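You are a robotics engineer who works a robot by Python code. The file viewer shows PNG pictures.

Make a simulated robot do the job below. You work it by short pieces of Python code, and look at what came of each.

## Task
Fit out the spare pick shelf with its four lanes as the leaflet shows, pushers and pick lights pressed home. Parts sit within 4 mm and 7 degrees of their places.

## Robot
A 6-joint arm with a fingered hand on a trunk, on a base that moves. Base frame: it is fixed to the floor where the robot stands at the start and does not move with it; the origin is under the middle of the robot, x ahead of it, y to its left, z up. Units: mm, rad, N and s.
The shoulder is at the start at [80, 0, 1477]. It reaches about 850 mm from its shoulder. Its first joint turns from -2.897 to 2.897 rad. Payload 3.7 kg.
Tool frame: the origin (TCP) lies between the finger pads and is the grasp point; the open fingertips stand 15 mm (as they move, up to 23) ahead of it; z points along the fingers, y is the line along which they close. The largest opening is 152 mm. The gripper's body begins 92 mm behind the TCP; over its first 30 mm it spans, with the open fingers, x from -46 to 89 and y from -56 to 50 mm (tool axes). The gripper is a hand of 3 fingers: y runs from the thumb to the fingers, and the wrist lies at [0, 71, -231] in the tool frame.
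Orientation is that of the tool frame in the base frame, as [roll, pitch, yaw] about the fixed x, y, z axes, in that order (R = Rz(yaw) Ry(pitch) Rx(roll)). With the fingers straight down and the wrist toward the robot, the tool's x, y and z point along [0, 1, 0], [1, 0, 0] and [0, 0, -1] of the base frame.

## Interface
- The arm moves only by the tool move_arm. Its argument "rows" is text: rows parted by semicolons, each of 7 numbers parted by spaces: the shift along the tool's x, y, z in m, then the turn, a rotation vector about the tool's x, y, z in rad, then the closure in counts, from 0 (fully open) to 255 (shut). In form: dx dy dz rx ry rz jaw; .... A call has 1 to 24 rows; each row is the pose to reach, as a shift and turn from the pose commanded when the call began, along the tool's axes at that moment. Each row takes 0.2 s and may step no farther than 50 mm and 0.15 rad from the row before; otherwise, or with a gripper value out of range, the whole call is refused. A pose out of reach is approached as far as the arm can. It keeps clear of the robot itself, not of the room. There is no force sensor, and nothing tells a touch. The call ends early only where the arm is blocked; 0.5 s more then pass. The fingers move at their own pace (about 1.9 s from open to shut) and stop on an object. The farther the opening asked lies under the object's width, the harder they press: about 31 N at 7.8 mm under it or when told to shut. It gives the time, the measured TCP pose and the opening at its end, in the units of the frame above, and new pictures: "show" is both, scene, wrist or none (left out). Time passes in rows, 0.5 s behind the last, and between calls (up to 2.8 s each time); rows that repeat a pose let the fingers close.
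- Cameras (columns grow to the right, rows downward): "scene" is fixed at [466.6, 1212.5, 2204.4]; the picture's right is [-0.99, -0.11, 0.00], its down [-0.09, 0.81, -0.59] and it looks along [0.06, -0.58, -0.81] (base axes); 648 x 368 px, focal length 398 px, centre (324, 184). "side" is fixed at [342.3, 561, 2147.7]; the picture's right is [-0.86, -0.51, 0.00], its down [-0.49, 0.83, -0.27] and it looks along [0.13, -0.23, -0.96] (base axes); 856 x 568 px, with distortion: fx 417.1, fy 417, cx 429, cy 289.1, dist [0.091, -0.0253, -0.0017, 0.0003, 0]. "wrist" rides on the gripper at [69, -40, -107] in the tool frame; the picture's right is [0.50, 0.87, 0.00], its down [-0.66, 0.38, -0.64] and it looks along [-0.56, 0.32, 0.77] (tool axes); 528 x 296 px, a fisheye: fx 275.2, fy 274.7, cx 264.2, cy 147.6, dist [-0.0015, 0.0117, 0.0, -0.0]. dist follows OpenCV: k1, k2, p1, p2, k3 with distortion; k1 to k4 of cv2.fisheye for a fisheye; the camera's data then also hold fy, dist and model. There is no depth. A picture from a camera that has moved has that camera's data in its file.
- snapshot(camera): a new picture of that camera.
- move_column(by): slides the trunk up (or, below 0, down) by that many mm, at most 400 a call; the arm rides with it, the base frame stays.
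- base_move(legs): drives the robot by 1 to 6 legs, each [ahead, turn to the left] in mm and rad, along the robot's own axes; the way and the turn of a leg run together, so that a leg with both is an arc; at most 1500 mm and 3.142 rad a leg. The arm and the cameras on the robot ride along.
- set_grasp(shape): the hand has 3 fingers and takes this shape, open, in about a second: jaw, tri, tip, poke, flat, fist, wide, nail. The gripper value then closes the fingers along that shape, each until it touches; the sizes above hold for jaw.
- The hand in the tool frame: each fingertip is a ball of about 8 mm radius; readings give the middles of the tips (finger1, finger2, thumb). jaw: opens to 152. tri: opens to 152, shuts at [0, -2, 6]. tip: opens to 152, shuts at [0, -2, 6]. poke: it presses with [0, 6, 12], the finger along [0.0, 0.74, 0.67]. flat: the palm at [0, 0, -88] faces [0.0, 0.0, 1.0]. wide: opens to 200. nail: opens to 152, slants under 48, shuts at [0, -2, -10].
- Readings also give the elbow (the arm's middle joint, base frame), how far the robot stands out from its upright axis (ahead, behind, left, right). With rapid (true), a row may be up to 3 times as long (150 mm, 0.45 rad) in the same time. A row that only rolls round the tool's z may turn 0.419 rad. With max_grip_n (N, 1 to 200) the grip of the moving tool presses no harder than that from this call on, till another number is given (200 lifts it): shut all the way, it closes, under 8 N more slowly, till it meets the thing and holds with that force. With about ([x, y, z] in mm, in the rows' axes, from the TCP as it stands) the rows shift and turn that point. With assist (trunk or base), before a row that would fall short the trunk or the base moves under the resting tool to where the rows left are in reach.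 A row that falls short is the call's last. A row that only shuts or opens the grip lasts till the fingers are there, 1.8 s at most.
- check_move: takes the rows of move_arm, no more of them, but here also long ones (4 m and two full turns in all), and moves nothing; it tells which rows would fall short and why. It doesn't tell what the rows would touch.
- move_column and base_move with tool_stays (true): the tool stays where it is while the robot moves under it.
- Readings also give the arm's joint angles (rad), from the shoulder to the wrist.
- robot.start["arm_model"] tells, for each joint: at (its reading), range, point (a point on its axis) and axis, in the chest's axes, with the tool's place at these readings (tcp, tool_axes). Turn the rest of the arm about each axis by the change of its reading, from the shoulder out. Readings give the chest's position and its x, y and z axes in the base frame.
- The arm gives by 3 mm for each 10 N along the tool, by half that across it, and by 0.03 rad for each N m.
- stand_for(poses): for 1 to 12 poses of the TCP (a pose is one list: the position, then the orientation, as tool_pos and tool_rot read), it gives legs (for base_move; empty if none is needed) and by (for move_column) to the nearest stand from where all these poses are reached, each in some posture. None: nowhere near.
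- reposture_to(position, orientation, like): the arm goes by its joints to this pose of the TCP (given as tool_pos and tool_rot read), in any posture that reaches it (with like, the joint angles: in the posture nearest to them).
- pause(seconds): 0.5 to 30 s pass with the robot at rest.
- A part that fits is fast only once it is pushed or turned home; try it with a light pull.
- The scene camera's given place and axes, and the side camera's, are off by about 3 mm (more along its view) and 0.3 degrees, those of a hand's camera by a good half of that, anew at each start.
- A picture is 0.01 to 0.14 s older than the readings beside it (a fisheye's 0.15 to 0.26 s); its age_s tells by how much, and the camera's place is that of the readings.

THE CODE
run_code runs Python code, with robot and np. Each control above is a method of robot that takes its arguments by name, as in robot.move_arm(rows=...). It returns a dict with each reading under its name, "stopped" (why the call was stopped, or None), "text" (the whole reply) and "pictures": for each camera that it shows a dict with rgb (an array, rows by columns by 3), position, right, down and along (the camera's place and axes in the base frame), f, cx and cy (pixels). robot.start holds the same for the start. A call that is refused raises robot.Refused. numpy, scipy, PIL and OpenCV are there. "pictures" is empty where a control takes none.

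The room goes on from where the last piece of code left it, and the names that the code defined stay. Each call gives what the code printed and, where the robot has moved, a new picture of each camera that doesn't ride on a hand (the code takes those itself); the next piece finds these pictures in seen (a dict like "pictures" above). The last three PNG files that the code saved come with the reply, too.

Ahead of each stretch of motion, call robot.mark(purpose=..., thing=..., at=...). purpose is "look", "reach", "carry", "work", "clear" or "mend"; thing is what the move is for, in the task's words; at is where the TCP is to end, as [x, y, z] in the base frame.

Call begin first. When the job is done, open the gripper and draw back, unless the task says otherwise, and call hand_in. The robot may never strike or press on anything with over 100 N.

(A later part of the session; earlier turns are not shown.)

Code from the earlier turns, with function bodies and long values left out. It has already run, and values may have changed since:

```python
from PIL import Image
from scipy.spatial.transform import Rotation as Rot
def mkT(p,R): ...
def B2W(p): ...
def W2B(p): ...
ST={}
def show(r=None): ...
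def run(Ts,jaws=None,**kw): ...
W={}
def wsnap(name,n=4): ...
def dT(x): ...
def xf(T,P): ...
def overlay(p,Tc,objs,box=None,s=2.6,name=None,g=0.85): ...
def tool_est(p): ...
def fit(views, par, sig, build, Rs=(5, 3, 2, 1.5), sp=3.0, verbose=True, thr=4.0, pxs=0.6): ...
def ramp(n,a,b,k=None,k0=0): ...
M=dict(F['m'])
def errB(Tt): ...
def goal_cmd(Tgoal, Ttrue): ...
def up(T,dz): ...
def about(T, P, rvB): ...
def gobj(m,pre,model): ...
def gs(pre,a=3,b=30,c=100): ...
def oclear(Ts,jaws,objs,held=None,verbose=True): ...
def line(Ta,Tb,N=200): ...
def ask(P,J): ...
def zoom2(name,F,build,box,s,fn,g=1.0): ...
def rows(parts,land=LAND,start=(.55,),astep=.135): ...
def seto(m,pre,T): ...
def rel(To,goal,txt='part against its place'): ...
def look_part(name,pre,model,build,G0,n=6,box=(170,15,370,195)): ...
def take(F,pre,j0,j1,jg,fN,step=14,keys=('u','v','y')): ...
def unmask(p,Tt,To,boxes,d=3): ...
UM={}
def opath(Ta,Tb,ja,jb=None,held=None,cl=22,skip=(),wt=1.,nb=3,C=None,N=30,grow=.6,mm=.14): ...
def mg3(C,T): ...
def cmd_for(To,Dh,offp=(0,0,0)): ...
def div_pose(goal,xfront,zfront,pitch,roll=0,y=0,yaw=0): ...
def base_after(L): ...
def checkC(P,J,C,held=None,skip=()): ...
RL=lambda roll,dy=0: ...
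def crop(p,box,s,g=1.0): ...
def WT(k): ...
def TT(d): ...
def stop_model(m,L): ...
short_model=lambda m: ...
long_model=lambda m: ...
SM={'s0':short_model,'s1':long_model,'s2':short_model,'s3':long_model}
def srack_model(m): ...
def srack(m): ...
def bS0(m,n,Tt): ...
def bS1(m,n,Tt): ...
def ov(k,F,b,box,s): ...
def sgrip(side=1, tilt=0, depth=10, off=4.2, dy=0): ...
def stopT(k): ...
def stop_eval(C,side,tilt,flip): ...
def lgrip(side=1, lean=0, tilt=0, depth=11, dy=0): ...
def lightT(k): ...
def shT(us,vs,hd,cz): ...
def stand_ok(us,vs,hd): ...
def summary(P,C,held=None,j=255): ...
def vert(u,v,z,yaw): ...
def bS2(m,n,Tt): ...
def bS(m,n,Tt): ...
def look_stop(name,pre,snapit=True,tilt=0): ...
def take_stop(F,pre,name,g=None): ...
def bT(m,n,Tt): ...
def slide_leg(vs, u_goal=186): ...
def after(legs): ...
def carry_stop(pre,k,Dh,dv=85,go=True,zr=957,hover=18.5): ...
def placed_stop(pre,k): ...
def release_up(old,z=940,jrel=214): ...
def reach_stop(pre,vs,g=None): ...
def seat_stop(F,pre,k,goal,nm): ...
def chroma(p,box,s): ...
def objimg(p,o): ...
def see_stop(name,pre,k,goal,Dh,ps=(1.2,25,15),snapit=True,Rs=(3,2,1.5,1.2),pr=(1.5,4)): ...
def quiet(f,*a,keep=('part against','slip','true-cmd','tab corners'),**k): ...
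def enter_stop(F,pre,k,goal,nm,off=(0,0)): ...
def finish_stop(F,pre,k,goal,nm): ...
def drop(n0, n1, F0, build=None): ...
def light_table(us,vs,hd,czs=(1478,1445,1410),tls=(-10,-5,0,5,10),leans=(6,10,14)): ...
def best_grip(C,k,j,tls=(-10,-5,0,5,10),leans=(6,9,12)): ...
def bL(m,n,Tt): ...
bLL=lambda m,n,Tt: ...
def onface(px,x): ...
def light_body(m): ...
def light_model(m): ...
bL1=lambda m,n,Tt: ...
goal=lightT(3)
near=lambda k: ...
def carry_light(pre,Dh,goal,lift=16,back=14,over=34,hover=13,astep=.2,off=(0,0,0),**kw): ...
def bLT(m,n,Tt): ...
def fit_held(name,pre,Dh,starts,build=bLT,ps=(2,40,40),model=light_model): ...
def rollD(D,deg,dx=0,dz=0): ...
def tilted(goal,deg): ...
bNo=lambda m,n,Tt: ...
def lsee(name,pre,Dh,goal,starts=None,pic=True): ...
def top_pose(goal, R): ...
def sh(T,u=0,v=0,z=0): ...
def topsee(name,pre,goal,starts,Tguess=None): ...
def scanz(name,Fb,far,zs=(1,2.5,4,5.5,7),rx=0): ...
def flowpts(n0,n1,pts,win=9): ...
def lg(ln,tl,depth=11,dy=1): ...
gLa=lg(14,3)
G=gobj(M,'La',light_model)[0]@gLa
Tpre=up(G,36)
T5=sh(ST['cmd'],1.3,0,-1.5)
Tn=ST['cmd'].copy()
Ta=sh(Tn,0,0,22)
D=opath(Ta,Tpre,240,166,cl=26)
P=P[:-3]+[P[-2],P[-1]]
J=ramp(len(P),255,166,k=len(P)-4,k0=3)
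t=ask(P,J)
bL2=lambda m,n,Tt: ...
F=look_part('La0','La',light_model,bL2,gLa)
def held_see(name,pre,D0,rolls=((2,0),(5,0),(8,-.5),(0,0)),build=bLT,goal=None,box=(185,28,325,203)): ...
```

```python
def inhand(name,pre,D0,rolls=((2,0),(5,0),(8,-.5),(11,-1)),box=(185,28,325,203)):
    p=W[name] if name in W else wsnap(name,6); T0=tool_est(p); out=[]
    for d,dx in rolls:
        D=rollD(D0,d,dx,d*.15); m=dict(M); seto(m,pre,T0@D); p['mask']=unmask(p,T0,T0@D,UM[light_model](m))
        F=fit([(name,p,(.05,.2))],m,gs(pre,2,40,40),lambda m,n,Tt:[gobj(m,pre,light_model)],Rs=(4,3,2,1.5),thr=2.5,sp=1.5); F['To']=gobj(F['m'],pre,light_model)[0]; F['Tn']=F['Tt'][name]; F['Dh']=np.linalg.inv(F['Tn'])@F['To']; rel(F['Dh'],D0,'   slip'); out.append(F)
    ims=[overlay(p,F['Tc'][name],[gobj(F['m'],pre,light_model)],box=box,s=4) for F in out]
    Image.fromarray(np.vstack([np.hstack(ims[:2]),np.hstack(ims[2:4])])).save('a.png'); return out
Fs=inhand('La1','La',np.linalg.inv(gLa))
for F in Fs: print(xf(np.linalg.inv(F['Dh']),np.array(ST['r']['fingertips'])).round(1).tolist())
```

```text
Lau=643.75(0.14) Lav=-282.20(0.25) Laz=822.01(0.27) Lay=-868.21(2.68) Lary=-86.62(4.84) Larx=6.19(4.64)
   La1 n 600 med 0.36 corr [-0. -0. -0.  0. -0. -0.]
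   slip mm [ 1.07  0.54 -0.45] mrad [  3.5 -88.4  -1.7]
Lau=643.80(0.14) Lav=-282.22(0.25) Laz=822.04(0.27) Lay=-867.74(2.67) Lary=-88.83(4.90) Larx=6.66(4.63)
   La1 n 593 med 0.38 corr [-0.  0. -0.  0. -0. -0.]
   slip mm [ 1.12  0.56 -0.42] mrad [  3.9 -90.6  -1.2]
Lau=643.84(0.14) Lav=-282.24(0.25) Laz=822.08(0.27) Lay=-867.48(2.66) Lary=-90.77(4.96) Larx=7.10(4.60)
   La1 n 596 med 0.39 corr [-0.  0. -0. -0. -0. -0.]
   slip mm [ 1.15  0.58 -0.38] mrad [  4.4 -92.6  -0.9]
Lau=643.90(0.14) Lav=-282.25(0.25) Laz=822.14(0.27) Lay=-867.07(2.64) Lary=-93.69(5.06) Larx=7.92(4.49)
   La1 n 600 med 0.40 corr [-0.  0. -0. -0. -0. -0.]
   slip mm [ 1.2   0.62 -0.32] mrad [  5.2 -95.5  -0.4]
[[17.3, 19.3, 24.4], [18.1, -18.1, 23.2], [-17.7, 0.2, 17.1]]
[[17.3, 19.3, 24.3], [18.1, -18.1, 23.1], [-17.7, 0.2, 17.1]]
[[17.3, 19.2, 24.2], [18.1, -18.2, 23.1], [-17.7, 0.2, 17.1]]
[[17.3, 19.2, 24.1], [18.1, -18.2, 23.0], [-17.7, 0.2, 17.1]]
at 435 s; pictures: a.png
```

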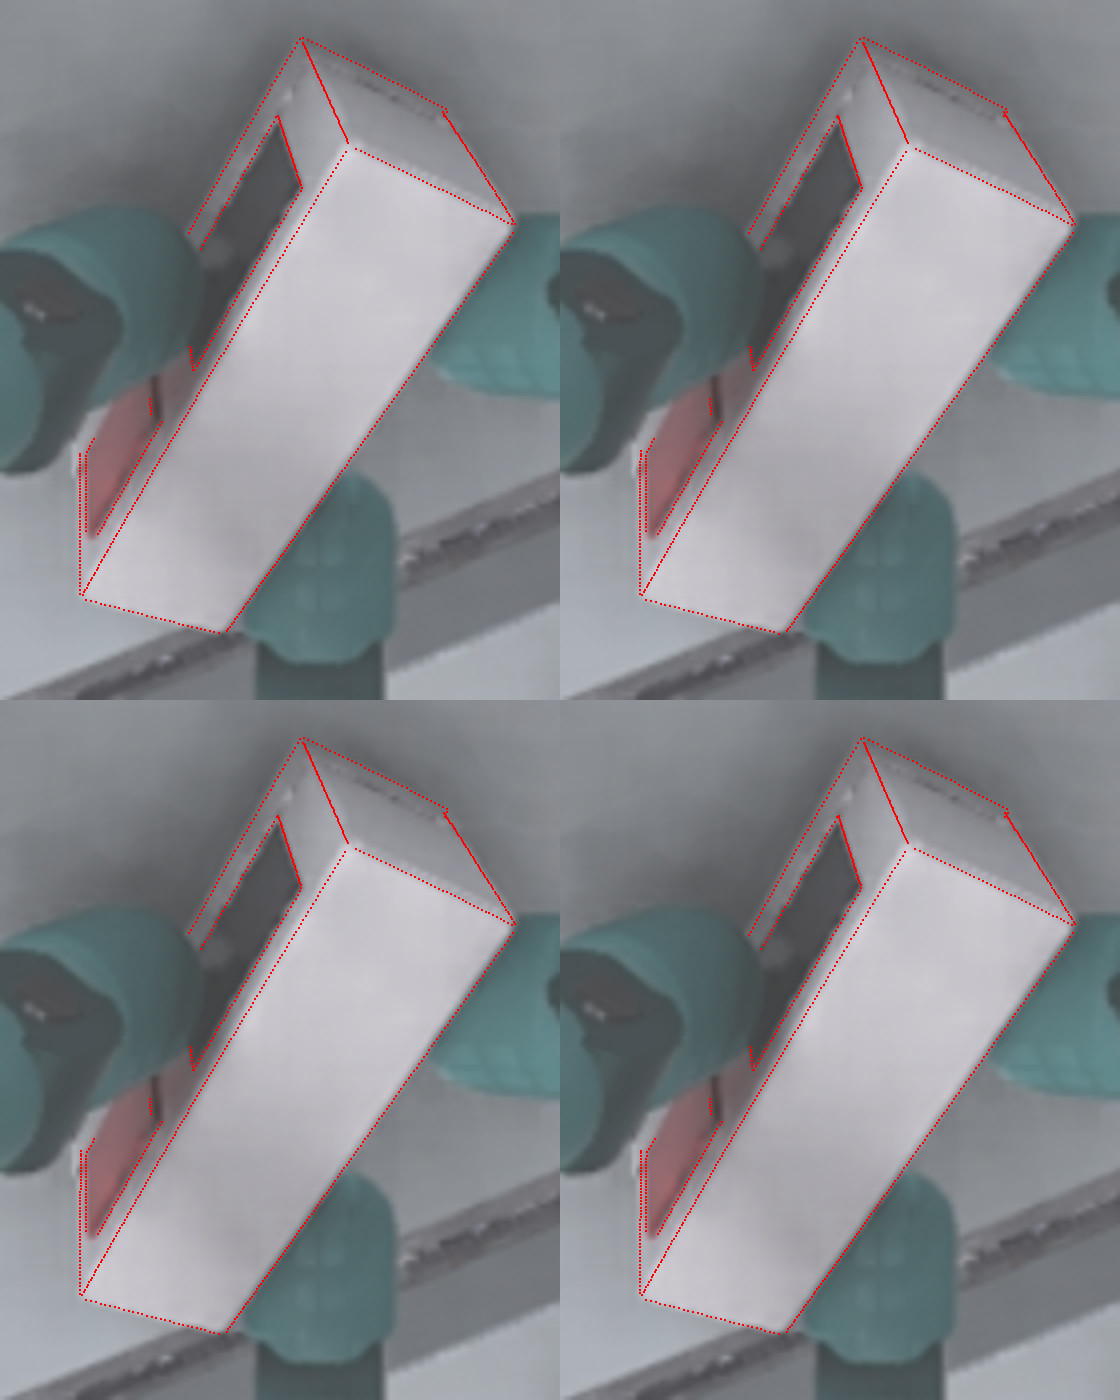

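```python
Dh=Fs[1]['Dh']; Dp=rollD(Dh,1.2); goal=lightT(2)
P,HP,Tpl=carry_light('La',Dp,goal,cl=26,off=(-1.2,.6,1),hover=12,astep=.17,mm=.11)
P=P[:-2]+[P[-1]]
checkC(P,205,ST['C'],HP); summary(P,ST['C'],HP,205); t=ask(P,210)
print(oclear([up(goal@np.linalg.inv(Dp),z) for z in(12,4,0,-3)],205,near(3),verbose=False).min(1))
```

```text
0 [ 644. -286.  858.] tilt 15 m 0.22 [-0.21  0.44  0.94  0.19 -1.79  0.32] 8 bench
1 [ 655. -266.  874.] tilt 15 m 0.16 [-0.25  0.41  1.05  0.23 -1.85  0.37] 22 bench
2 [ 661. -224.  885.] tilt 17 m 0.12 [-0.31  0.33  1.21  0.32 -1.88  0.46] 32 bench
3 [ 640. -185.  887.] tilt 18 m 0.11 [-0.35  0.2   1.4   0.41 -1.9   0.55] 32 bench
4 [ 611. -150.  890.] tilt 19 m 0.11 [-0.37  0.06  1.58  0.48 -1.9   0.61] 34 bench
5 [ 583. -116.  898.] tilt 21 m 0.11 [-0.41 -0.06  1.73  0.55 -1.9   0.66] 40 bench
6 [557. -82. 910.] tilt 22 m 0.12 [-0.47 -0.17  1.87  0.6  -1.89  0.71] 52 bench
7 [533. -47. 926.] tilt 24 m 0.12 [-0.55 -0.25  1.99  0.64 -1.89  0.75] 66 bench
8 [510. -12. 942.] tilt 25 m 0.10 [-0.66 -0.32  2.09  0.68 -1.89  0.79] 43 d0
9 [488.  22. 958.] tilt 26 m 0.10 [-0.8  -0.36  2.17  0.71 -1.89  0.84] 30 d0
10 [464.  59. 971.] tilt 27 m 0.11 [-0.97 -0.37  2.22  0.73 -1.89  0.89] 26 d0
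11 [441.  96. 976.] tilt 26 m 0.11 [-1.17 -0.35  2.23  0.73 -1.9   0.94] 25 d0
12 [418. 133. 971.] tilt 24 m 0.11 [-1.39 -0.28  2.17  0.72 -1.9   1.  ] 38 s1
13 [399. 171. 954.] tilt 20 m 0.11 [-1.58 -0.18  2.04  0.69 -1.89  1.07] 35 s1
14 [388. 204. 927.] tilt 14 m 0.13 [-1.74 -0.05  1.84  0.63 -1.88  1.14] 29 s1
15 [382. 232. 897.] tilt 8 m 0.16 [-1.87  0.12  1.55  0.55 -1.85  1.22] 26 ledge
16 [389. 233. 883.] tilt 8 m 0.20 [-1.85  0.13  1.48  0.54 -1.81  1.18] 12 ledge
17 [393. 233. 876.] tilt 8 m 0.22 [-1.84  0.14  1.44  0.53 -1.79  1.15] 5 ledge
18 [394. 233. 874.] tilt 8 m 0.22 [-1.84  0.14  1.43  0.53 -1.78  1.15] 3 ledge
19 [394. 233. 874.] tilt 8 m 0.22 [-1.84  0.14  1.43  0.53 -1.78  1.15] 3 ledge
rows 20 len 676 turn 1.5 max tilt 27 max u 661 min m 0.10 joint travel [1.7 1.3 2.1 0.7 0.3 1. ] clear 25 d0
every row is in reach
fingertips at the last pose, as now bent (base frame): [[447.0, 169.0, 871.0], [439.0, 132.0, 869.0], [408.0, 158.0, 864.0]]
[7.90690892 5.83008068 4.5195338  2.82246616]
at 435 s; pictures: scene, side
```

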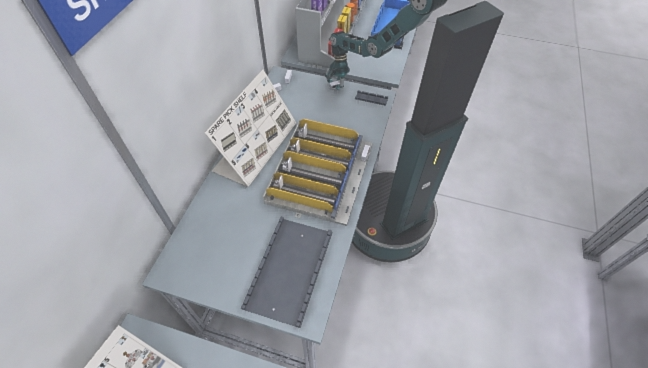

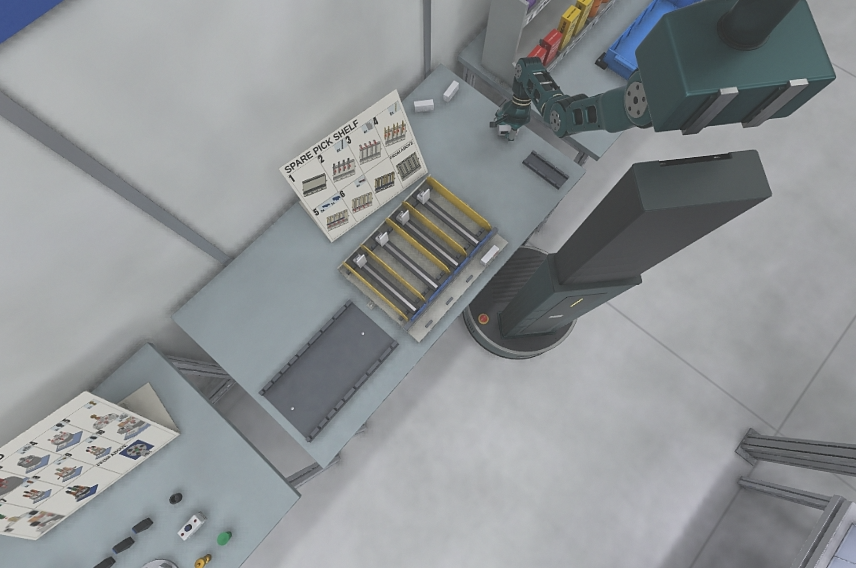

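```python
assert 'every row is in reach' in t
robot.mark(purpose='carry',thing='pick light',at=Tpl[:3,3].round().tolist())
run(P,210,rapid=True); show()
Fs=held_see('La2','La',Dp,rolls=((0,0),(2,0),(5,-.5),(-1.5,0)),goal=goal)
F=Fs[0]; overlay(W['La2'],F['Tc']['La2'],bLT(F['m'],'La2',0),name='b.png',g=.85)
```

```text
t 439.6 at [395.  231.8 873.3] meas-cmd [ 1.2 -0.8 -0.6] [ 4. -2.  4.] open 30.6 chest 1478.3
t 439.6 stopped None tcpB [395.  231.8 873.3] rot [3.007, -0.051, 1.378] open 30.6 q [-1.836, 0.14, 0.0, 1.436, 0.531, -1.782, 1.14]
  tips [[17.7, 9.9, 5.0], [-18.4, 10.2, 4.6], [-0.6, -25.1, 5.9]] base [217.5 -34. ] -42.5 chest z 1478.3
Lau=389.80(0.14) Lav=232.00(0.17) Laz=845.84(0.24) Lay=-5.26(2.54) Lary=-35.15(4.49) Larx=-27.49(5.51)
   La2 n 4844 med 0.52 corr [ 0.4 -0.1  1.   0.9  0.2 -0.8]
Lau=389.85(0.14) Lav=232.03(0.17) Laz=845.88(0.24) Lay=-4.00(2.51) Lary=-37.63(4.58) Larx=-26.83(5.47)
   La2 n 4852 med 0.52 corr [ 0.4 -0.1  1.   0.9  0.1 -0.8]
Lau=389.89(0.14) Lav=232.07(0.17) Laz=845.95(0.23) Lay=-2.83(2.45) Lary=-41.40(4.66) Larx=-26.07(5.39)
   La2 n 4862 med 0.53 corr [ 0.4 -0.1  1.   0.8  0.1 -0.8]
Lau=389.78(0.14) Lav=231.99(0.17) Laz=845.83(0.24) Lay=-5.74(2.56) Lary=-34.11(4.46) Larx=-27.82(5.50)
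   La2 n 4844 med 0.53 corr [ 0.4 -0.1  1.   0.9  0.2 -0.8]
part against its place mm [-0.3   0.26 11.64] mrad [-27.5 -35.1  -3.6]
   slip mm [ 0.55 -0.02 -0.68] mrad [-31.6 -33.9  -7.9]
part against its place mm [-0.26  0.29 11.68] mrad [-26.9 -37.6  -2.3]
   slip mm [ 0.59  0.   -0.65] mrad [-30.9 -36.3  -6.7]
part against its place mm [-0.21  0.33 11.75] mrad [-26.1 -41.4  -1.2]
   slip mm [ 0.64  0.04 -0.58] mrad [-30.1 -40.1  -5.5]
part against its place mm [-0.32  0.25 11.63] mrad [-27.9 -34.1  -4. ]
   slip mm [ 0.53 -0.03 -0.69] mrad [-32.  -32.8  -8.4]
true-cmd (array([ 1.81, -0.4 , -0.67]), array([ 4. , -1.2,  4.4]))
at 440 s; pictures: scene, side, a.png, b.png
```

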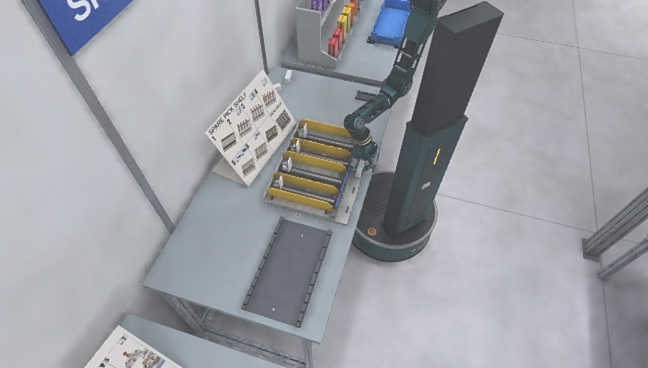

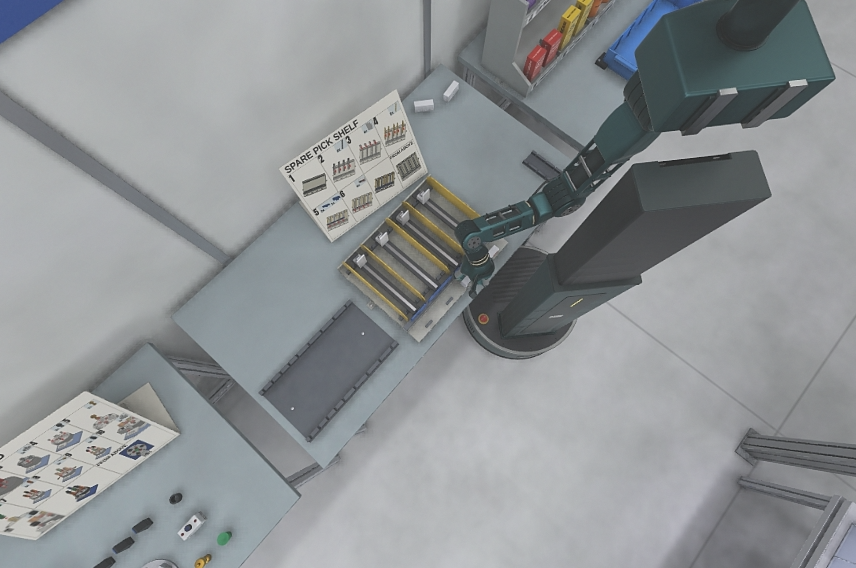

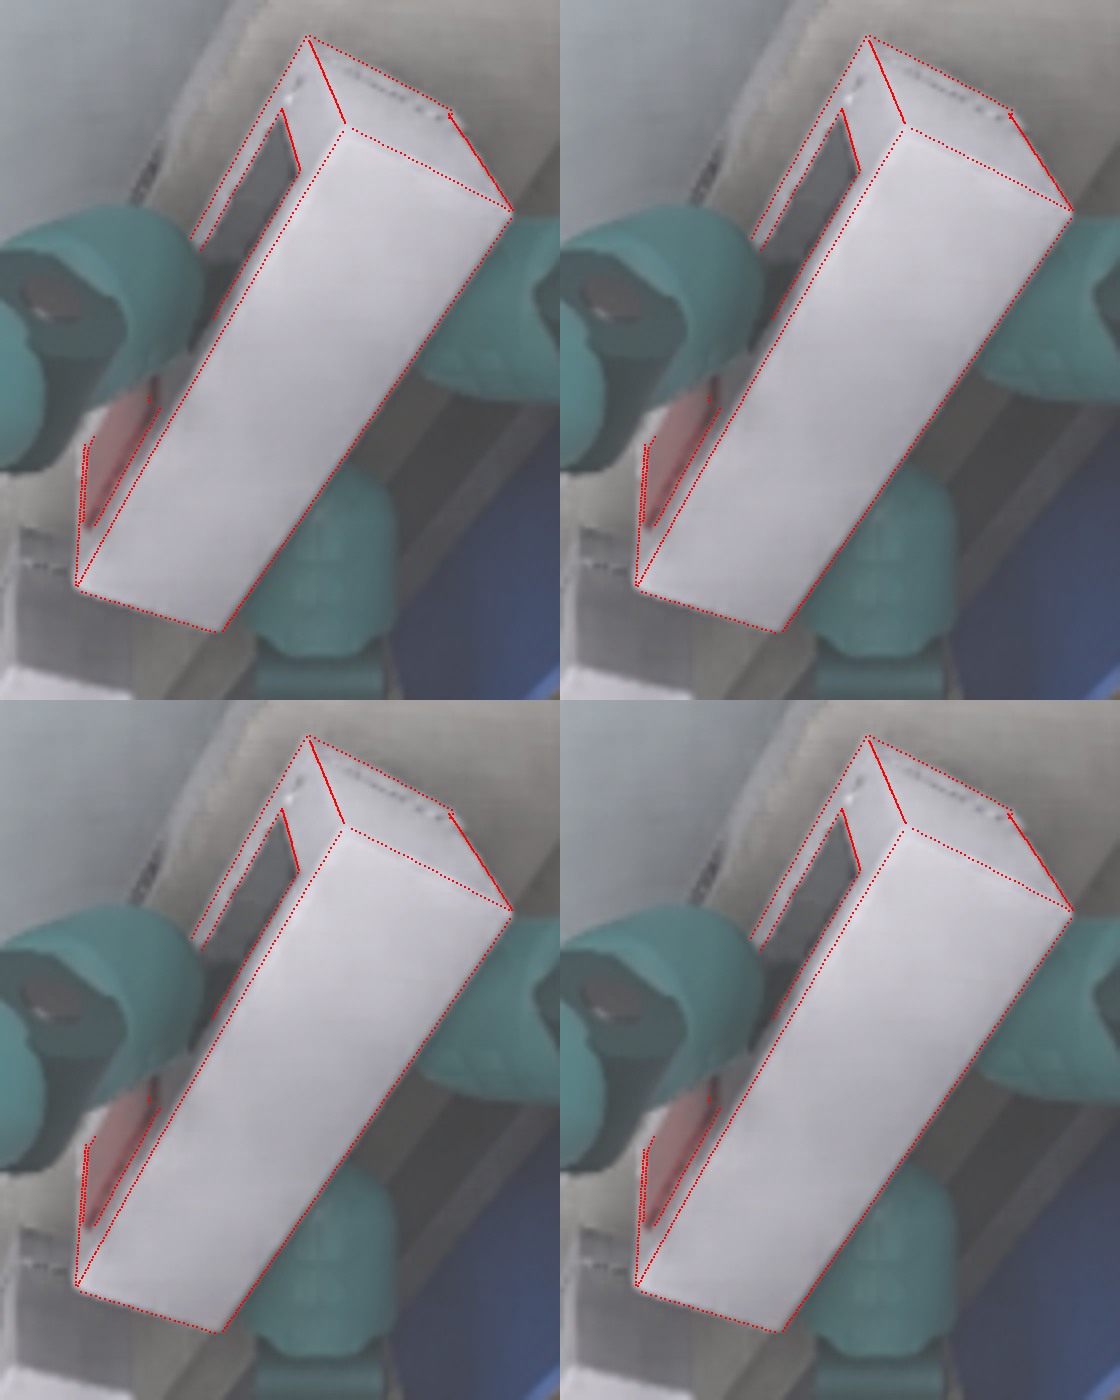

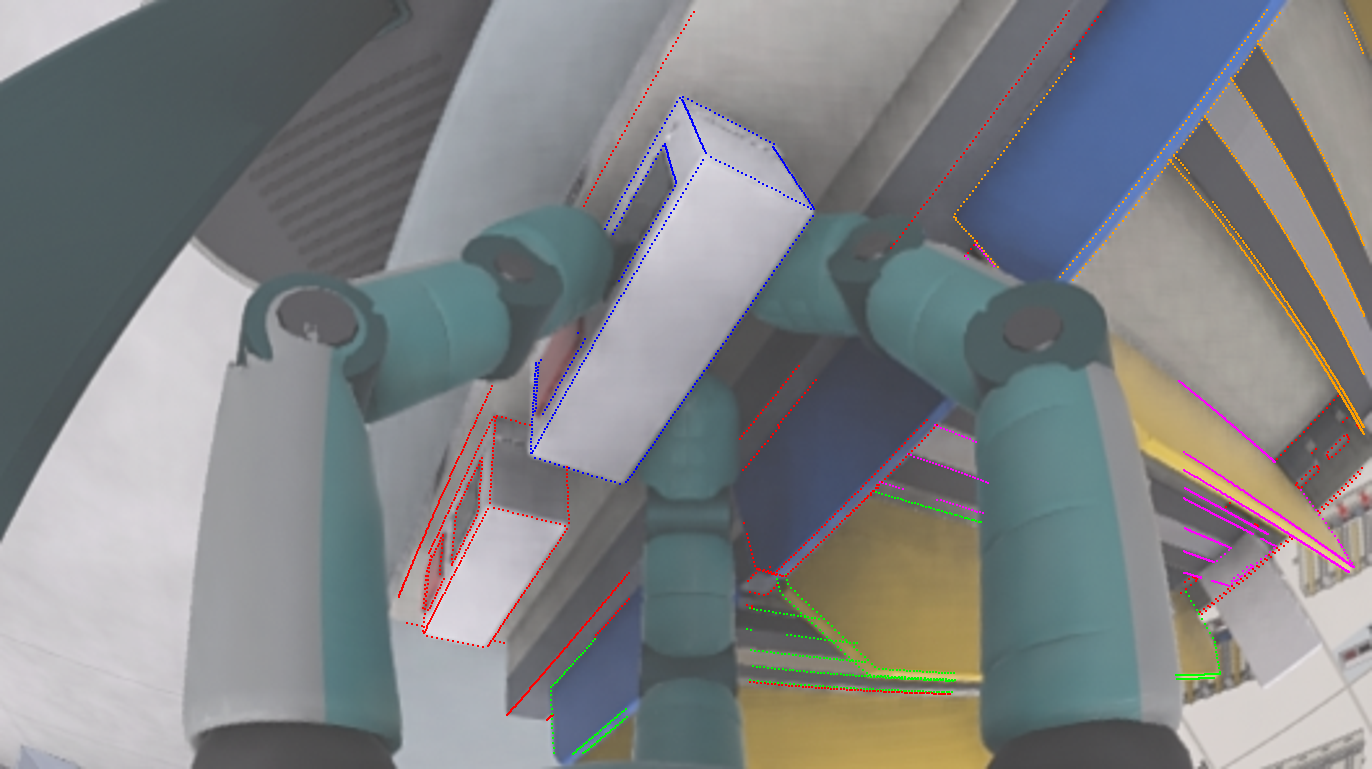

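```python
def refit(name,pre,F,goal,others=(),Rs=(3,2,1.5,1.2)):
    p=W[name]; p['mask']=unmask(p,F['Tn'],F['To'],UM[light_model](M)); s_=gs(pre,1.5,30,30)
    for k in SM: s_.update({k+'u':.7,k+'v':1.5,k+'ry':25,k+'y':8})
    for i in range(5): s_.update({'d%dv'%i:.6,'d%drx'%i:25,'d%du'%i:1.5})
    for k in others: s_.update({k+'ry':25,k+'z':.6,k+'u':.4,k+'v':.4,k+'y':8})
    m=dict(F['m'])
    for k in s_: m.setdefault(k,0.)
    F2=fit([(name,p,(1.2,4),F['corr'][name])],m,s_,bLT,Rs=Rs,thr=2.5,sp=1.5,verbose=False); F2['To']=gobj(F2['m'],pre,light_model)[0]; F2['Tn']=F2['Tt'][name]; F2['Dh']=np.linalg.inv(F2['Tn'])@F2['To']
    F2['rel']=rel(F2['To'],goal); print('true-cmd',errB(F2['Tn']))
    for k in others: rel(gobj(F2['m'],k,light_model)[0],gobj(M,k,light_model)[0],k)
    print({k:(round(F2['m'][k+'u']-M[k+'u'],1),round(F2['m'][k+'v']-M[k+'v'],1),round(F2['m'][k+'ry'])) for k in SM},{i:round(F2['m']['d%drx'%i]) for i in range(5)})
    return F2
F2=refit('La2','La',Fs[1],goal,others=('Lb',))
zoom2('La2',F2,bLT,(140,140,260,290),5.5,'a.png')
```

```text
part against its place mm [-0.48  0.15 11.92] mrad [-25.3 -36.5  -3.3]
true-cmd (array([ 1.61, -0.55, -0.42]), array([ 4.7, -1.2,  3.4]))
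Lb mm [-0.32 -0.07  0.19] mrad [-0.  -0.7 -5.2]
{'s0': (np.float64(0.2), np.float64(-1.8), 3), 's1': (np.float64(0.2), np.float64(-0.6), -11), 's2': (np.float64(0.0), np.float64(0.0), 0), 's3': (np.float64(0.3), np.float64(-0.1), 8)} {0: -4, 1: 12, 2: 16, 3: 1, 4: 1}
at 440 s; pictures: a.png
```

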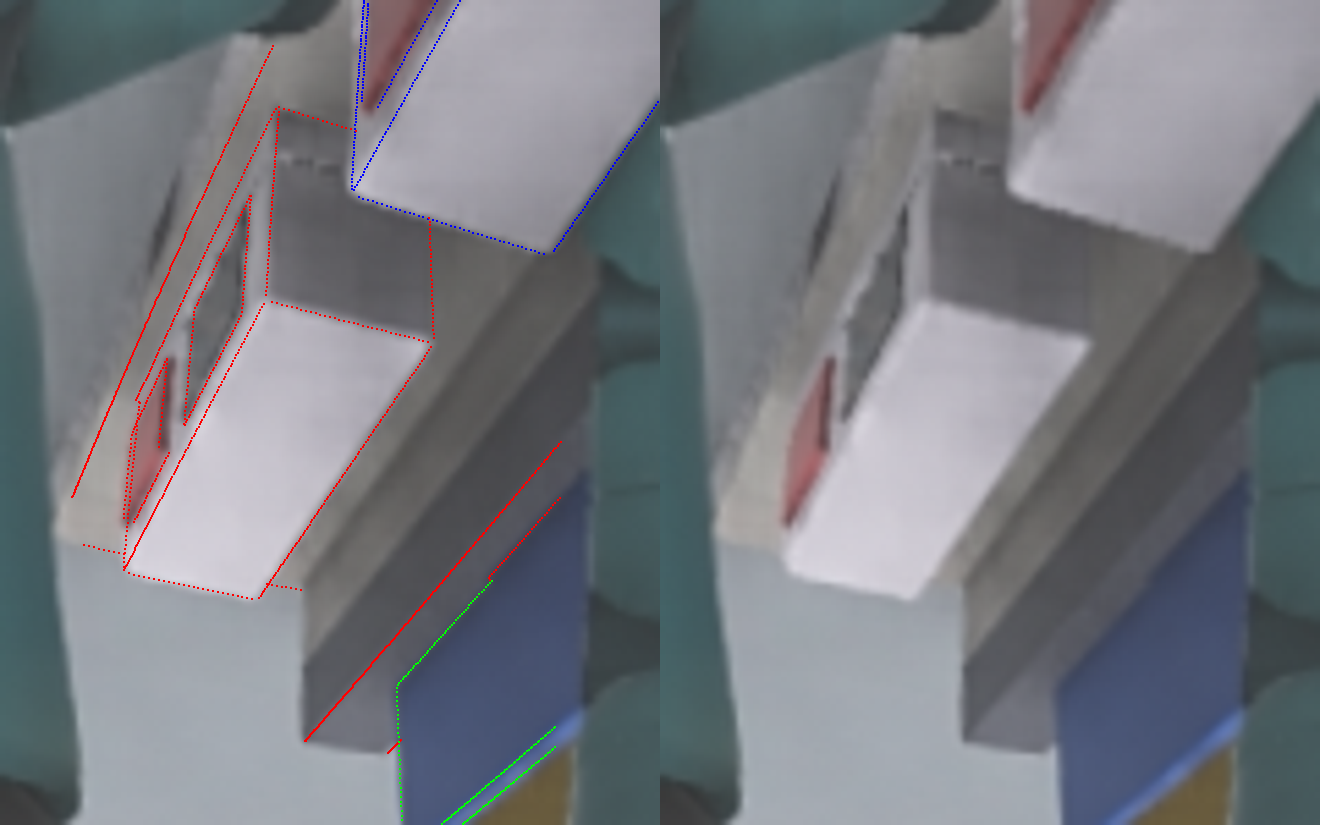

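```python
def aim(F,goal,h,kp=.85,kr=0.,du=0,dv=0):
    # command that centres the light's foot over the stud at height h, and takes out its pitch and yaw (and a part of its roll)
    r=Rot.from_matrix(F['rel'][:3,:3]).as_rotvec()*1000; foot=F['To'][:3,3]
    T=about(F['Tn'],foot,[-r[0]*kp,-r[1]*kr,-r[2]*kp]); T[:3,3]+=xf(goal,[du,dv,h])-foot; return goal_cmd(T,F['Tn'])
Tf=aim(F2,goal,0,du=-.15); print(W2B(Tf[:3,3]-ST['cmd'][:3,3]))
run([up(Tf,z) for z in(10,8,6,3.6,3.6)],210); show()
wsnap('La3',6); Fs=fit_held('La3','La',F2['Dh'],[F2['Dh']]); F3=refit('La3','La',Fs[0],goal,others=('Lb',)); rel(F3['Dh'],F2['Dh'],'slip'); drop('La2','La3',F2,bLT)
zoom2('La3',F3,bLT,(170,15,370,205),3.4,'a.png')
```

```text
[  0.33381787  -0.72436352 -11.91812421]
t 440.6 at [394.6 230.9 866.8] meas-cmd [ 0.5 -1.   1.3] [-1.  4.  0.] open 30.6 chest 1478.0
t 440.6 stopped None tcpB [394.6 230.9 866.8] rot [3.013, -0.067, 1.377] open 30.6 q [-1.826, 0.133, 0.0, 1.415, 0.538, -1.752, 1.11]
  tips [[16.5, 10.4, 5.5], [-17.2, 9.4, 5.0], [-0.6, -25.1, 5.9]] base [217.5 -34. ] -42.5 chest z 1478.0
Lau=390.21(0.14) Lav=231.98(0.17) Laz=840.22(0.24) Lay=-3.91(2.45) Lary=-69.11(4.48) Larx=22.69(3.95)
   La3 n 4799 med 0.52 corr [-0.6 -0.1 -0.4 -0.5 -1.2 -0.1]
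part against its place mm [-0.13  0.02  6.31] mrad [ 24.8 -70.1  -1. ]
true-cmd (array([ 1.08, -1.23,  1.67]), array([-0.4,  3.6, -1. ]))
Lb mm [-0.32 -0.07  0.13] mrad [-0.  -2.3 -6.3]
{'s0': (np.float64(0.2), np.float64(-1.4), 0), 's1': (np.float64(0.2), np.float64(-0.8), -1), 's2': (np.float64(0.0), np.float64(0.0), 0), 's3': (np.float64(0.3), np.float64(0.1), 6)} {0: -4, 1: 10, 2: 2, 3: 1, 4: 1}
slip mm [0.7  0.82 0.58] mrad [ 34.  -38.4   3.4]
La2 La3 n 1871 tool moved [-0.17 -1.67 -6.19] commanded [ 0.33 -0.72 -8.32] rot [ 4.9 17.4  3.1] med 0.20
at 441 s; pictures: scene, side, a.png
```

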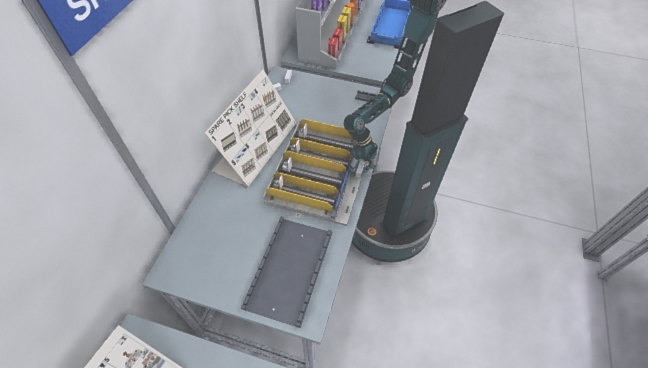

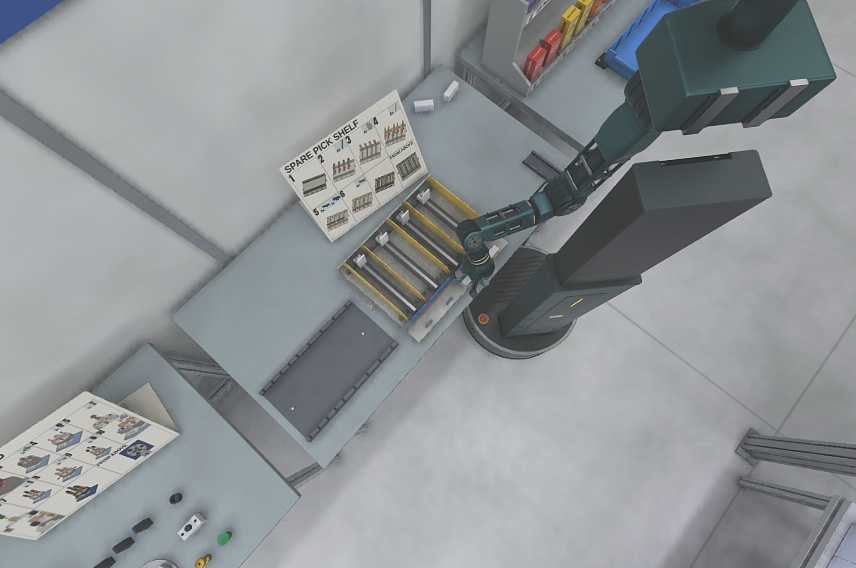

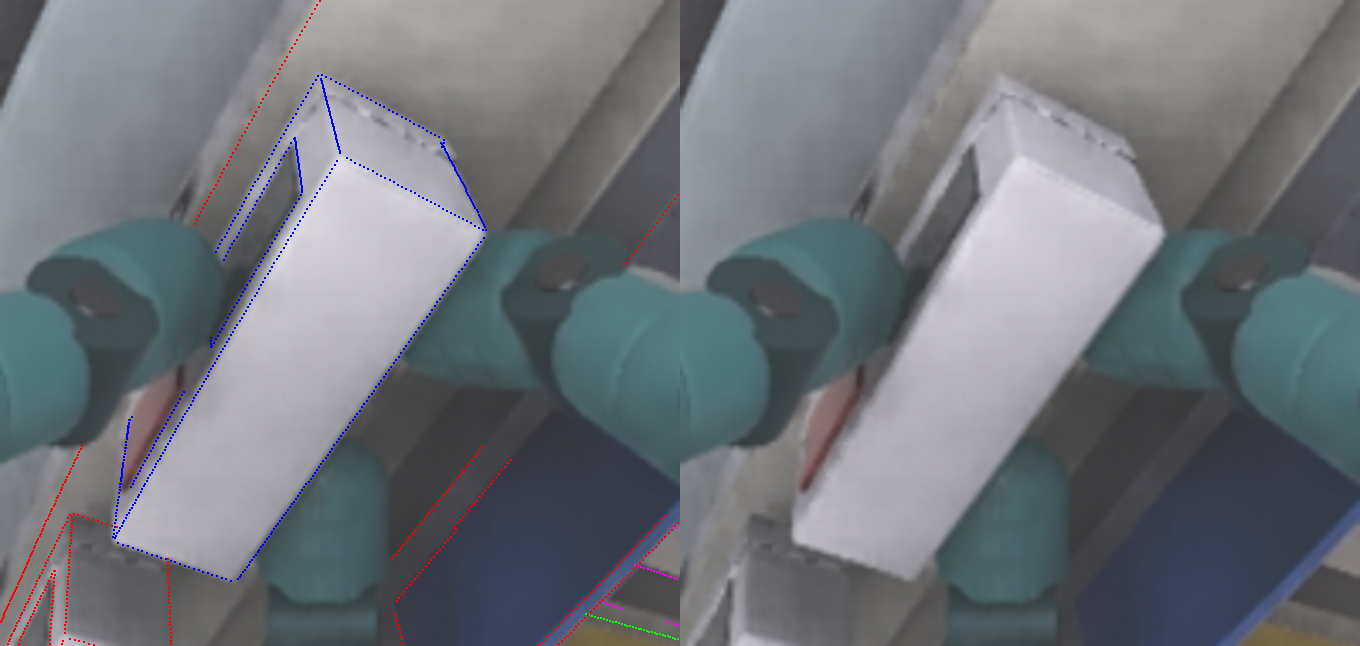

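```python
T0=ST['cmd'].copy(); run([sh(T0,.5,.8,1.3),sh(T0,1.,1.7,1.3),sh(T0,1.1,1.8,0),sh(T0,1.1,1.8,-.5)],210); show()
wsnap('La4',6); Fs=fit_held('La4','La',F3['Dh'],[F3['Dh'],rollD(F3['Dh'],-1.5)]); F4=refit('La4','La',Fs[0],goal,others=('Lb',)); rel(F4['Dh'],F3['Dh'],'slip'); drop('La3','La4',F3,bLT)
zoom2('La4',F4,bLT,(170,15,370,205),3.4,'a.png')
```

```text
t 441.6 at [395.  232.1 866.5] meas-cmd [-0.2 -1.6  1.5] [-0.  4.  3.] open 30.2 chest 1477.9
t 441.6 stopped None tcpB [395.  232.1 866.5] rot [3.013, -0.068, 1.38] open 30.2 q [-1.826, 0.14, 0.0, 1.405, 0.538, -1.751, 1.108]
  tips [[16.5, 10.4, 5.5], [-17.2, 9.4, 5.0], [-0.6, -25.1, 5.9]] base [217.5 -34. ] -42.5 chest z 1477.9
Lau=390.20(0.14) Lav=231.89(0.17) Laz=839.57(0.24) Lay=-4.73(2.43) Lary=-69.67(4.57) Larx=-18.65(4.24)
   La4 n 4690 med 0.52 corr [-0.8 -0.8  0.5  0.8 -2.2  0.4]
Lau=390.19(0.14) Lav=231.88(0.17) Laz=839.55(0.24) Lay=-5.06(2.44) Lary=-68.36(4.55) Larx=-18.83(4.24)
   La4 n 4688 med 0.53 corr [-0.8 -0.8  0.5  0.8 -2.2  0.4]
part against its place mm [-0.    0.16  5.43] mrad [-19.4 -68.5  -5.8]
true-cmd (array([ 0.28, -1.48,  0.96]), array([-2. ,  4.2, -0.5]))
Lb mm [-0.31  0.04 -0.  ] mrad [ 0.   1.5 -8.3]
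{'s0': (np.float64(0.1), np.float64(-1.0), 2), 's1': (np.float64(0.2), np.float64(-0.2), -17), 's2': (np.float64(0.0), np.float64(0.0), 0), 's3': (np.float64(0.3), np.float64(0.3), 5)} {0: -3, 1: 4, 2: -4, 3: 1, 4: 1}
slip mm [-0.13 -1.36  0.39] mrad [-42.8   1.   -3.8]
La3 La4 n 1466 tool moved [ 0.06  1.27 -1.03] commanded [ 1.1  1.8 -0.5] rot [ 0.8  1.1 -2.4] med 0.27
at 442 s; pictures: scene, side, a.png
```

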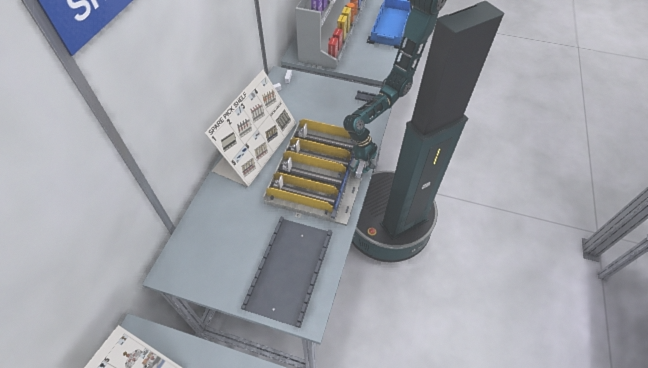

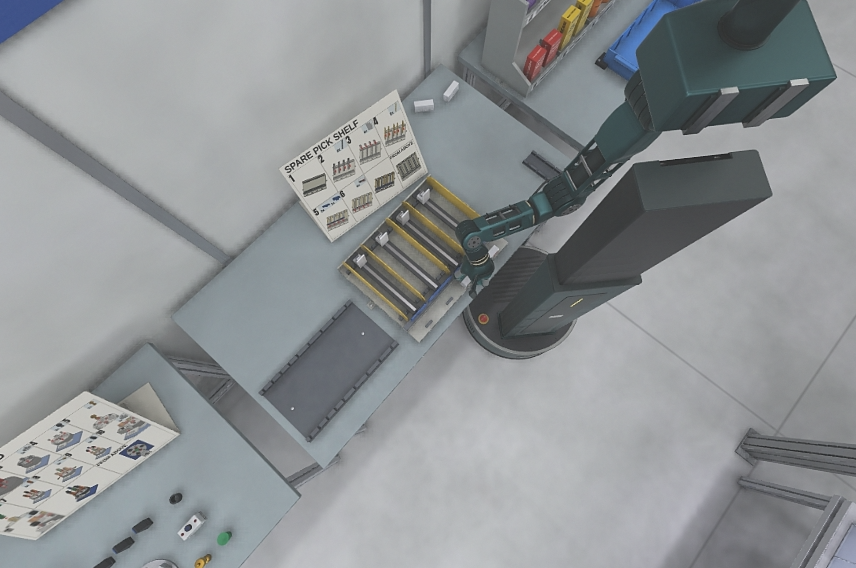

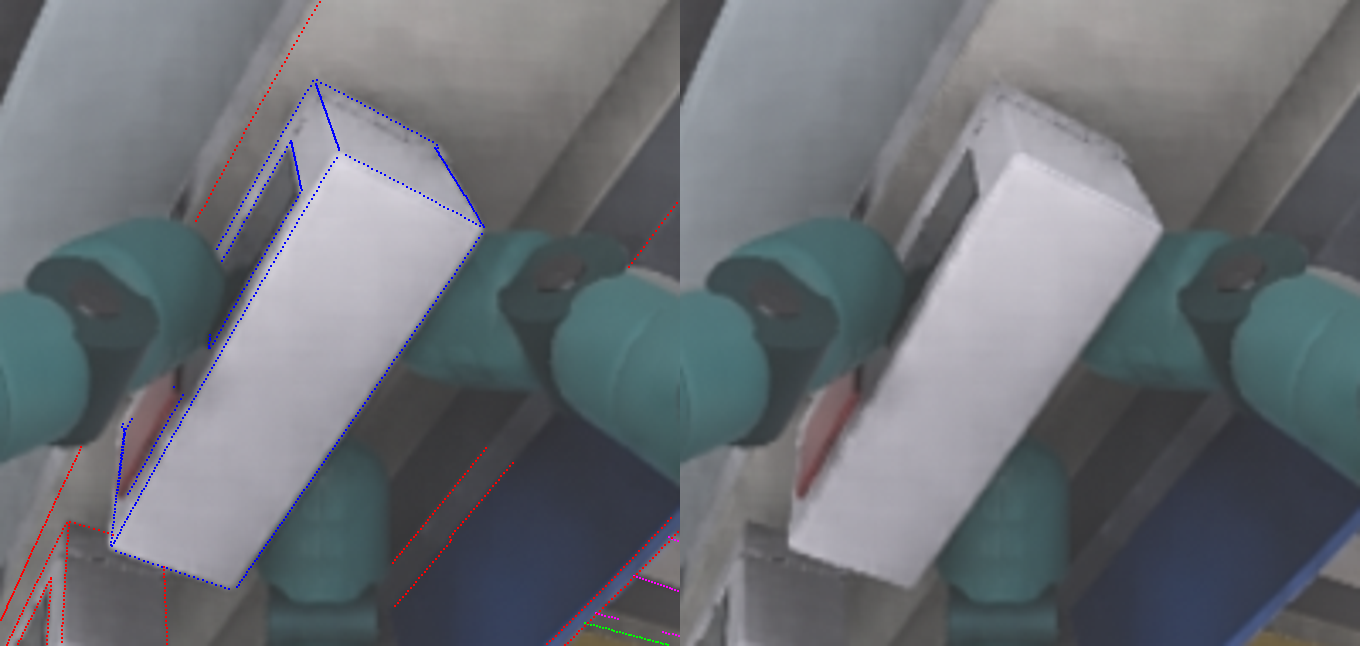

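```python
Tq=F4['Tn']; print(W2B(Tq[:3,3]))
for du,dz,dl in((0,0,0),(2,-6,0),(3,-8,0),(3,-8,2),(3,-8,3)):
    T=about(sh(Tq,du,0,dz),xf(sh(Tq,du,0,dz),[0,0,6]),[0,-np.radians(dl)*1000,0])
    print(du,dz,dl,[oclear([T],j,[gobj(F4['m'],k,SM[k]) for k in SM],verbose=False).min().round(1) for j in(213,225)])
print(xf(np.linalg.inv(F4['Dh']),np.array(ST['r']['fingertips'])).round(1))
```

```text
[395.48604854 232.17532246 865.9925919 ]
0 0 0 [np.float64(6.9), np.float64(8.0)]
2 -6 0 [np.float64(2.5), np.float64(2.9)]
3 -8 0 [np.float64(0.4), np.float64(0.8)]
3 -8 2 [np.float64(2.3), np.float64(2.7)]
3 -8 3 [np.float64(3.2), np.float64(3.7)]
[[ 17.9  16.7  22.5]
 [ 16.8 -17.   20.1]
 [-17.5  -0.1  18.5]]
at 442 s; pictures: none, as the robot has not moved
```

```python
T0=ST['cmd'].copy(); c=xf(T0,[0,0,6])
def pz(T0,u,v,z,dl): return sh(about(T0,xf(T0,[0,0,6]),[0,-np.radians(dl)*1000,0]),u,v,z)
P=[pz(T0,.5,-.3,-2,.3),pz(T0,1,-.6,-5.5,.7),pz(T0,1.2,-.7,-9,1.1),pz(T0,1.2,-.7,-12.5,1.5),pz(T0,1.2,-.7,-12.5,1.5)]
robot.mark(purpose='work',thing='pick light',at=sh(T0,1,0,-7)[:3,3].round().tolist())
run(P,[210]*5,max_grip_n=14); show()
wsnap('La5',6); D_=np.linalg.inv(mkT(ST['T'][:3,3],ST['T'][:3,:3]))@goal
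Fs=fit_held('La5','La',D_,[D_,D_@dT([0,0,.5,0,-50,0]),D_@dT([.5,0,1.5,0,-120,0])]); [rel(F['To'],goal) for F in Fs]
F5=refit('La5','La',Fs[0],goal,others=('Lb',)); rel(F5['Dh'],F4['Dh'],'slip')
ims=[overlay(W['La5'],F['Tc']['La5'],[gobj(F['m'],'La',light_model)],box=(185,28,325,203),s=3.3) for F in Fs]
Image.fromarray(np.hstack(ims)).save('a.png')
```

```text
t 442.8 at [394.5 231.9 858.5] meas-cmd [-1.8 -1.1  6. ] [ 7. 10.  4.] open 32.5 chest 1478.7
t 442.8 stopped None tcpB [394.5 231.9 858.5] rot [2.993, -0.075, 1.382] open 32.5 q [-1.836, 0.138, 0.0, 1.379, 0.522, -1.712, 1.094]
  tips [[13.0, 6.4, 3.4], [-12.6, 8.3, 1.9], [-0.6, -25.1, 5.9]] base [217.5 -34. ] -42.5 chest z 1478.7
Lau=391.67(0.19) Lav=231.90(0.20) Laz=836.25(0.28) Lay=-1.78(3.31) Lary=-86.26(9.09) Larx=-25.19(4.36)
   La5 n 4275 med 0.58 corr [ 0.1  0.2 -0.3  1.2 -1.7 -3.5]
Lau=391.91(0.20) Lav=231.85(0.19) Laz=836.22(0.27) Lay=-4.96(3.31) Lary=-95.37(9.65) Larx=-25.80(4.24)
   La5 n 4279 med 0.59 corr [ 0.1  0.2 -0.3  1.2 -1.7 -3.5]
Lau=391.99(0.16) Lav=231.62(0.20) Laz=836.02(0.26) Lay=29.96(2.21) Lary=-184.72(5.00) Larx=-34.84(4.75)
   La5 n 4473 med 0.57 corr [ 0.   0.2 -0.3  1.3 -1.7 -3.6]
part against its place mm [1.56 0.16 2.05] mrad [-25.2 -86.3  -0.7]
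part against its place mm [1.8  0.11 2.02] mrad [-25.9 -95.3  -4. ]
part against its place mm [ 1.88 -0.11  1.82] mrad [ -31.8 -185.2   28.8]
part against its place mm [ 1.67 -0.09  2.22] mrad [-24.5 -97.9  -8.3]
true-cmd (array([-0.74, -0.66,  6.78]), array([ 5.5, 11.5,  5.3]))
Lb mm [-0.26 -0.02  0.02] mrad [-0.  -4.3 -8.4]
{'s0': (np.float64(0.1), np.float64(-1.2), 1), 's1': (np.float64(0.1), np.float64(-0.8), 0), 's2': (np.float64(0.0), np.float64(0.0), 0), 's3': (np.float64(0.3), np.float64(0.0), 6)} {0: -2, 1: 7, 2: 0, 3: 2, 4: 1}
slip mm [ 1.46 -0.58  3.47] mrad [-13.4 -10.6  -7.2]
at 443 s; pictures: scene, side, a.png
```

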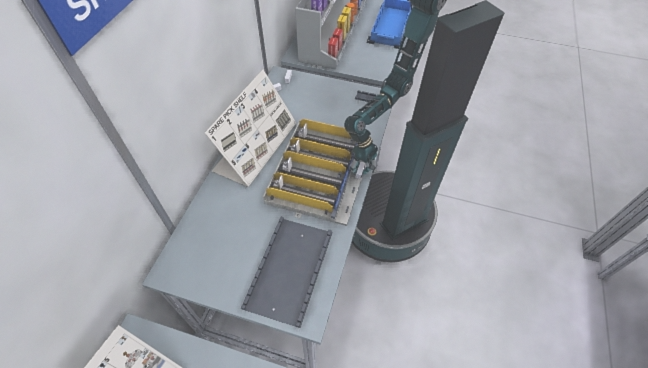

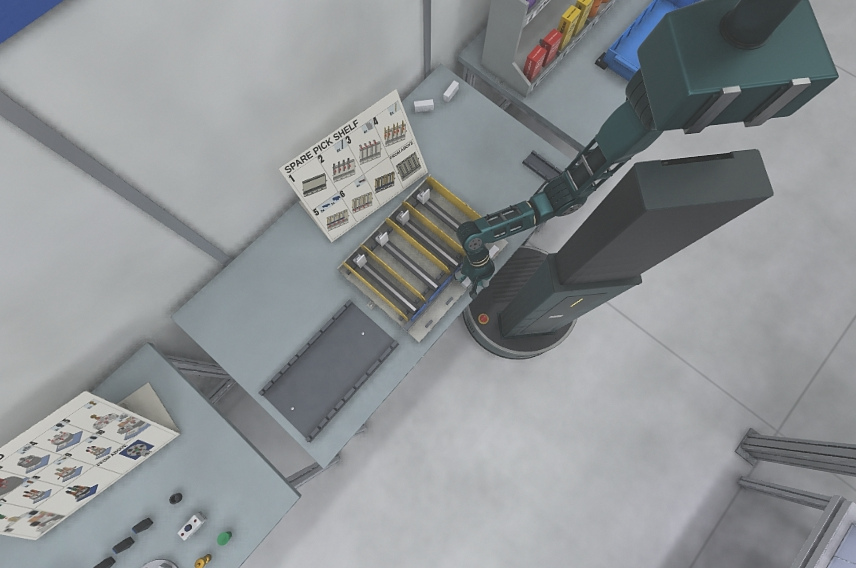

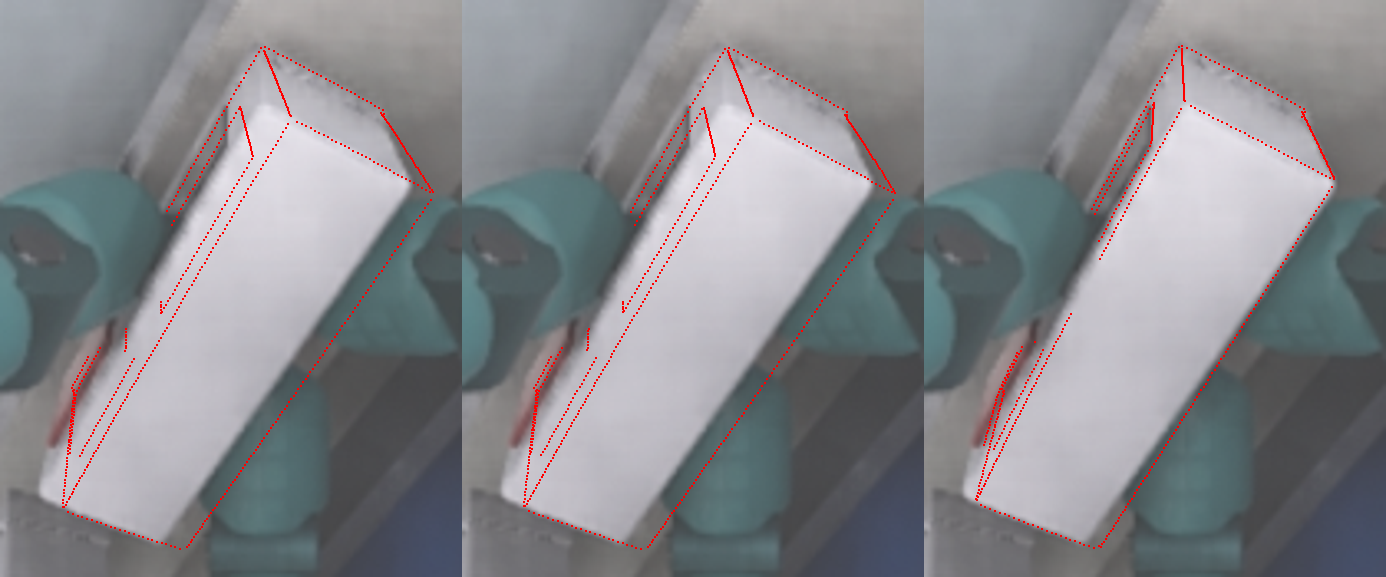

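```python
Ds=[np.linalg.inv(Fs[2]['Tn'])@goal@dT([2,0,2.4,0,-r,0]) for r in(210,235)]
Fs=fit_held('La5','La',Ds[0],Ds); [rel(F['To'],goal) for F in Fs]; F5=Fs[0]
off=B2W([1.3,-.5,-.7]); Rt=F5['Tn'][:3,:3]@np.eye(3); Rc=ST['cmd'][:3,:3]
def over_top(goal,Rt,Rc,off,u2,z2):
    # command that puts the lower of the two fingers' shut tips at u2, z2 from the stud's foot
    S_=np.array([[5.5,3.2,6],[-5.5,3.2,6],[0,-5.5,6.]])@Rt.T; i=np.argmin(S_[:2,2]); s=W2B(S_); mid=(s[i,1]+s[2,1])/2
    return mkT(goal[:3,3]+B2W([u2-s[i,0],-mid,z2-s[i,2]])-off,Rc)
Th=over_top(goal,F4['Tn'][:3,:3]@np.eye(3),T0[:3,:3],off,3.5,51); Tn=sh(ST['cmd'],-1.5,0,7); Tn[:3,:3]=Rc
print(W2B(Th[:3,3]),W2B(Tn[:3,3]),mg3(ST['C'],Th))
Tm=up(Tn,14); Tm2=sh(Th,1.5,0,-4)
for T_ in(Tn,up(Tn,7),Tm,Tm2): print(oclear([mkT(T_[:3,3]+off,T_[:3,:3])],176,near(3)+[(F5['To'],*light_body(M))],verbose=False)[0,[0,-1]].round(1))
```

```text
Lau=392.78(0.17) Lav=231.78(0.20) Laz=836.38(0.29) Lay=19.08(2.30) Lary=-243.54(5.41) Larx=-31.92(4.63)
   La5 n 4554 med 0.57 corr [ 0.1  0.2 -0.3  1.2 -1.7 -3.5]
Lau=390.27(0.14) Lav=231.84(0.19) Laz=836.00(0.24) Lay=-8.41(2.35) Lary=-157.97(4.48) Larx=-24.01(4.33)
   La5 n 4589 med 0.54 corr [ 0.   0.2 -0.3  1.2 -1.7 -3.6]
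part against its place mm [2.67 0.05 2.18] mrad [ -29.2 -243.8   17.3]
part against its place mm [0.16 0.1  1.8 ] mrad [ -24.4 -157.9   -8.1]
[388.38548447 234.57834908 891.79194411] [394.74881219 232.95396027 859.51458214] 0.1874455957526886
[5.9 4.1]
[5.9 3.2]
[6.4 1.5]
[11.7  8. ]
at 443 s; pictures: none, as the robot has not moved
```

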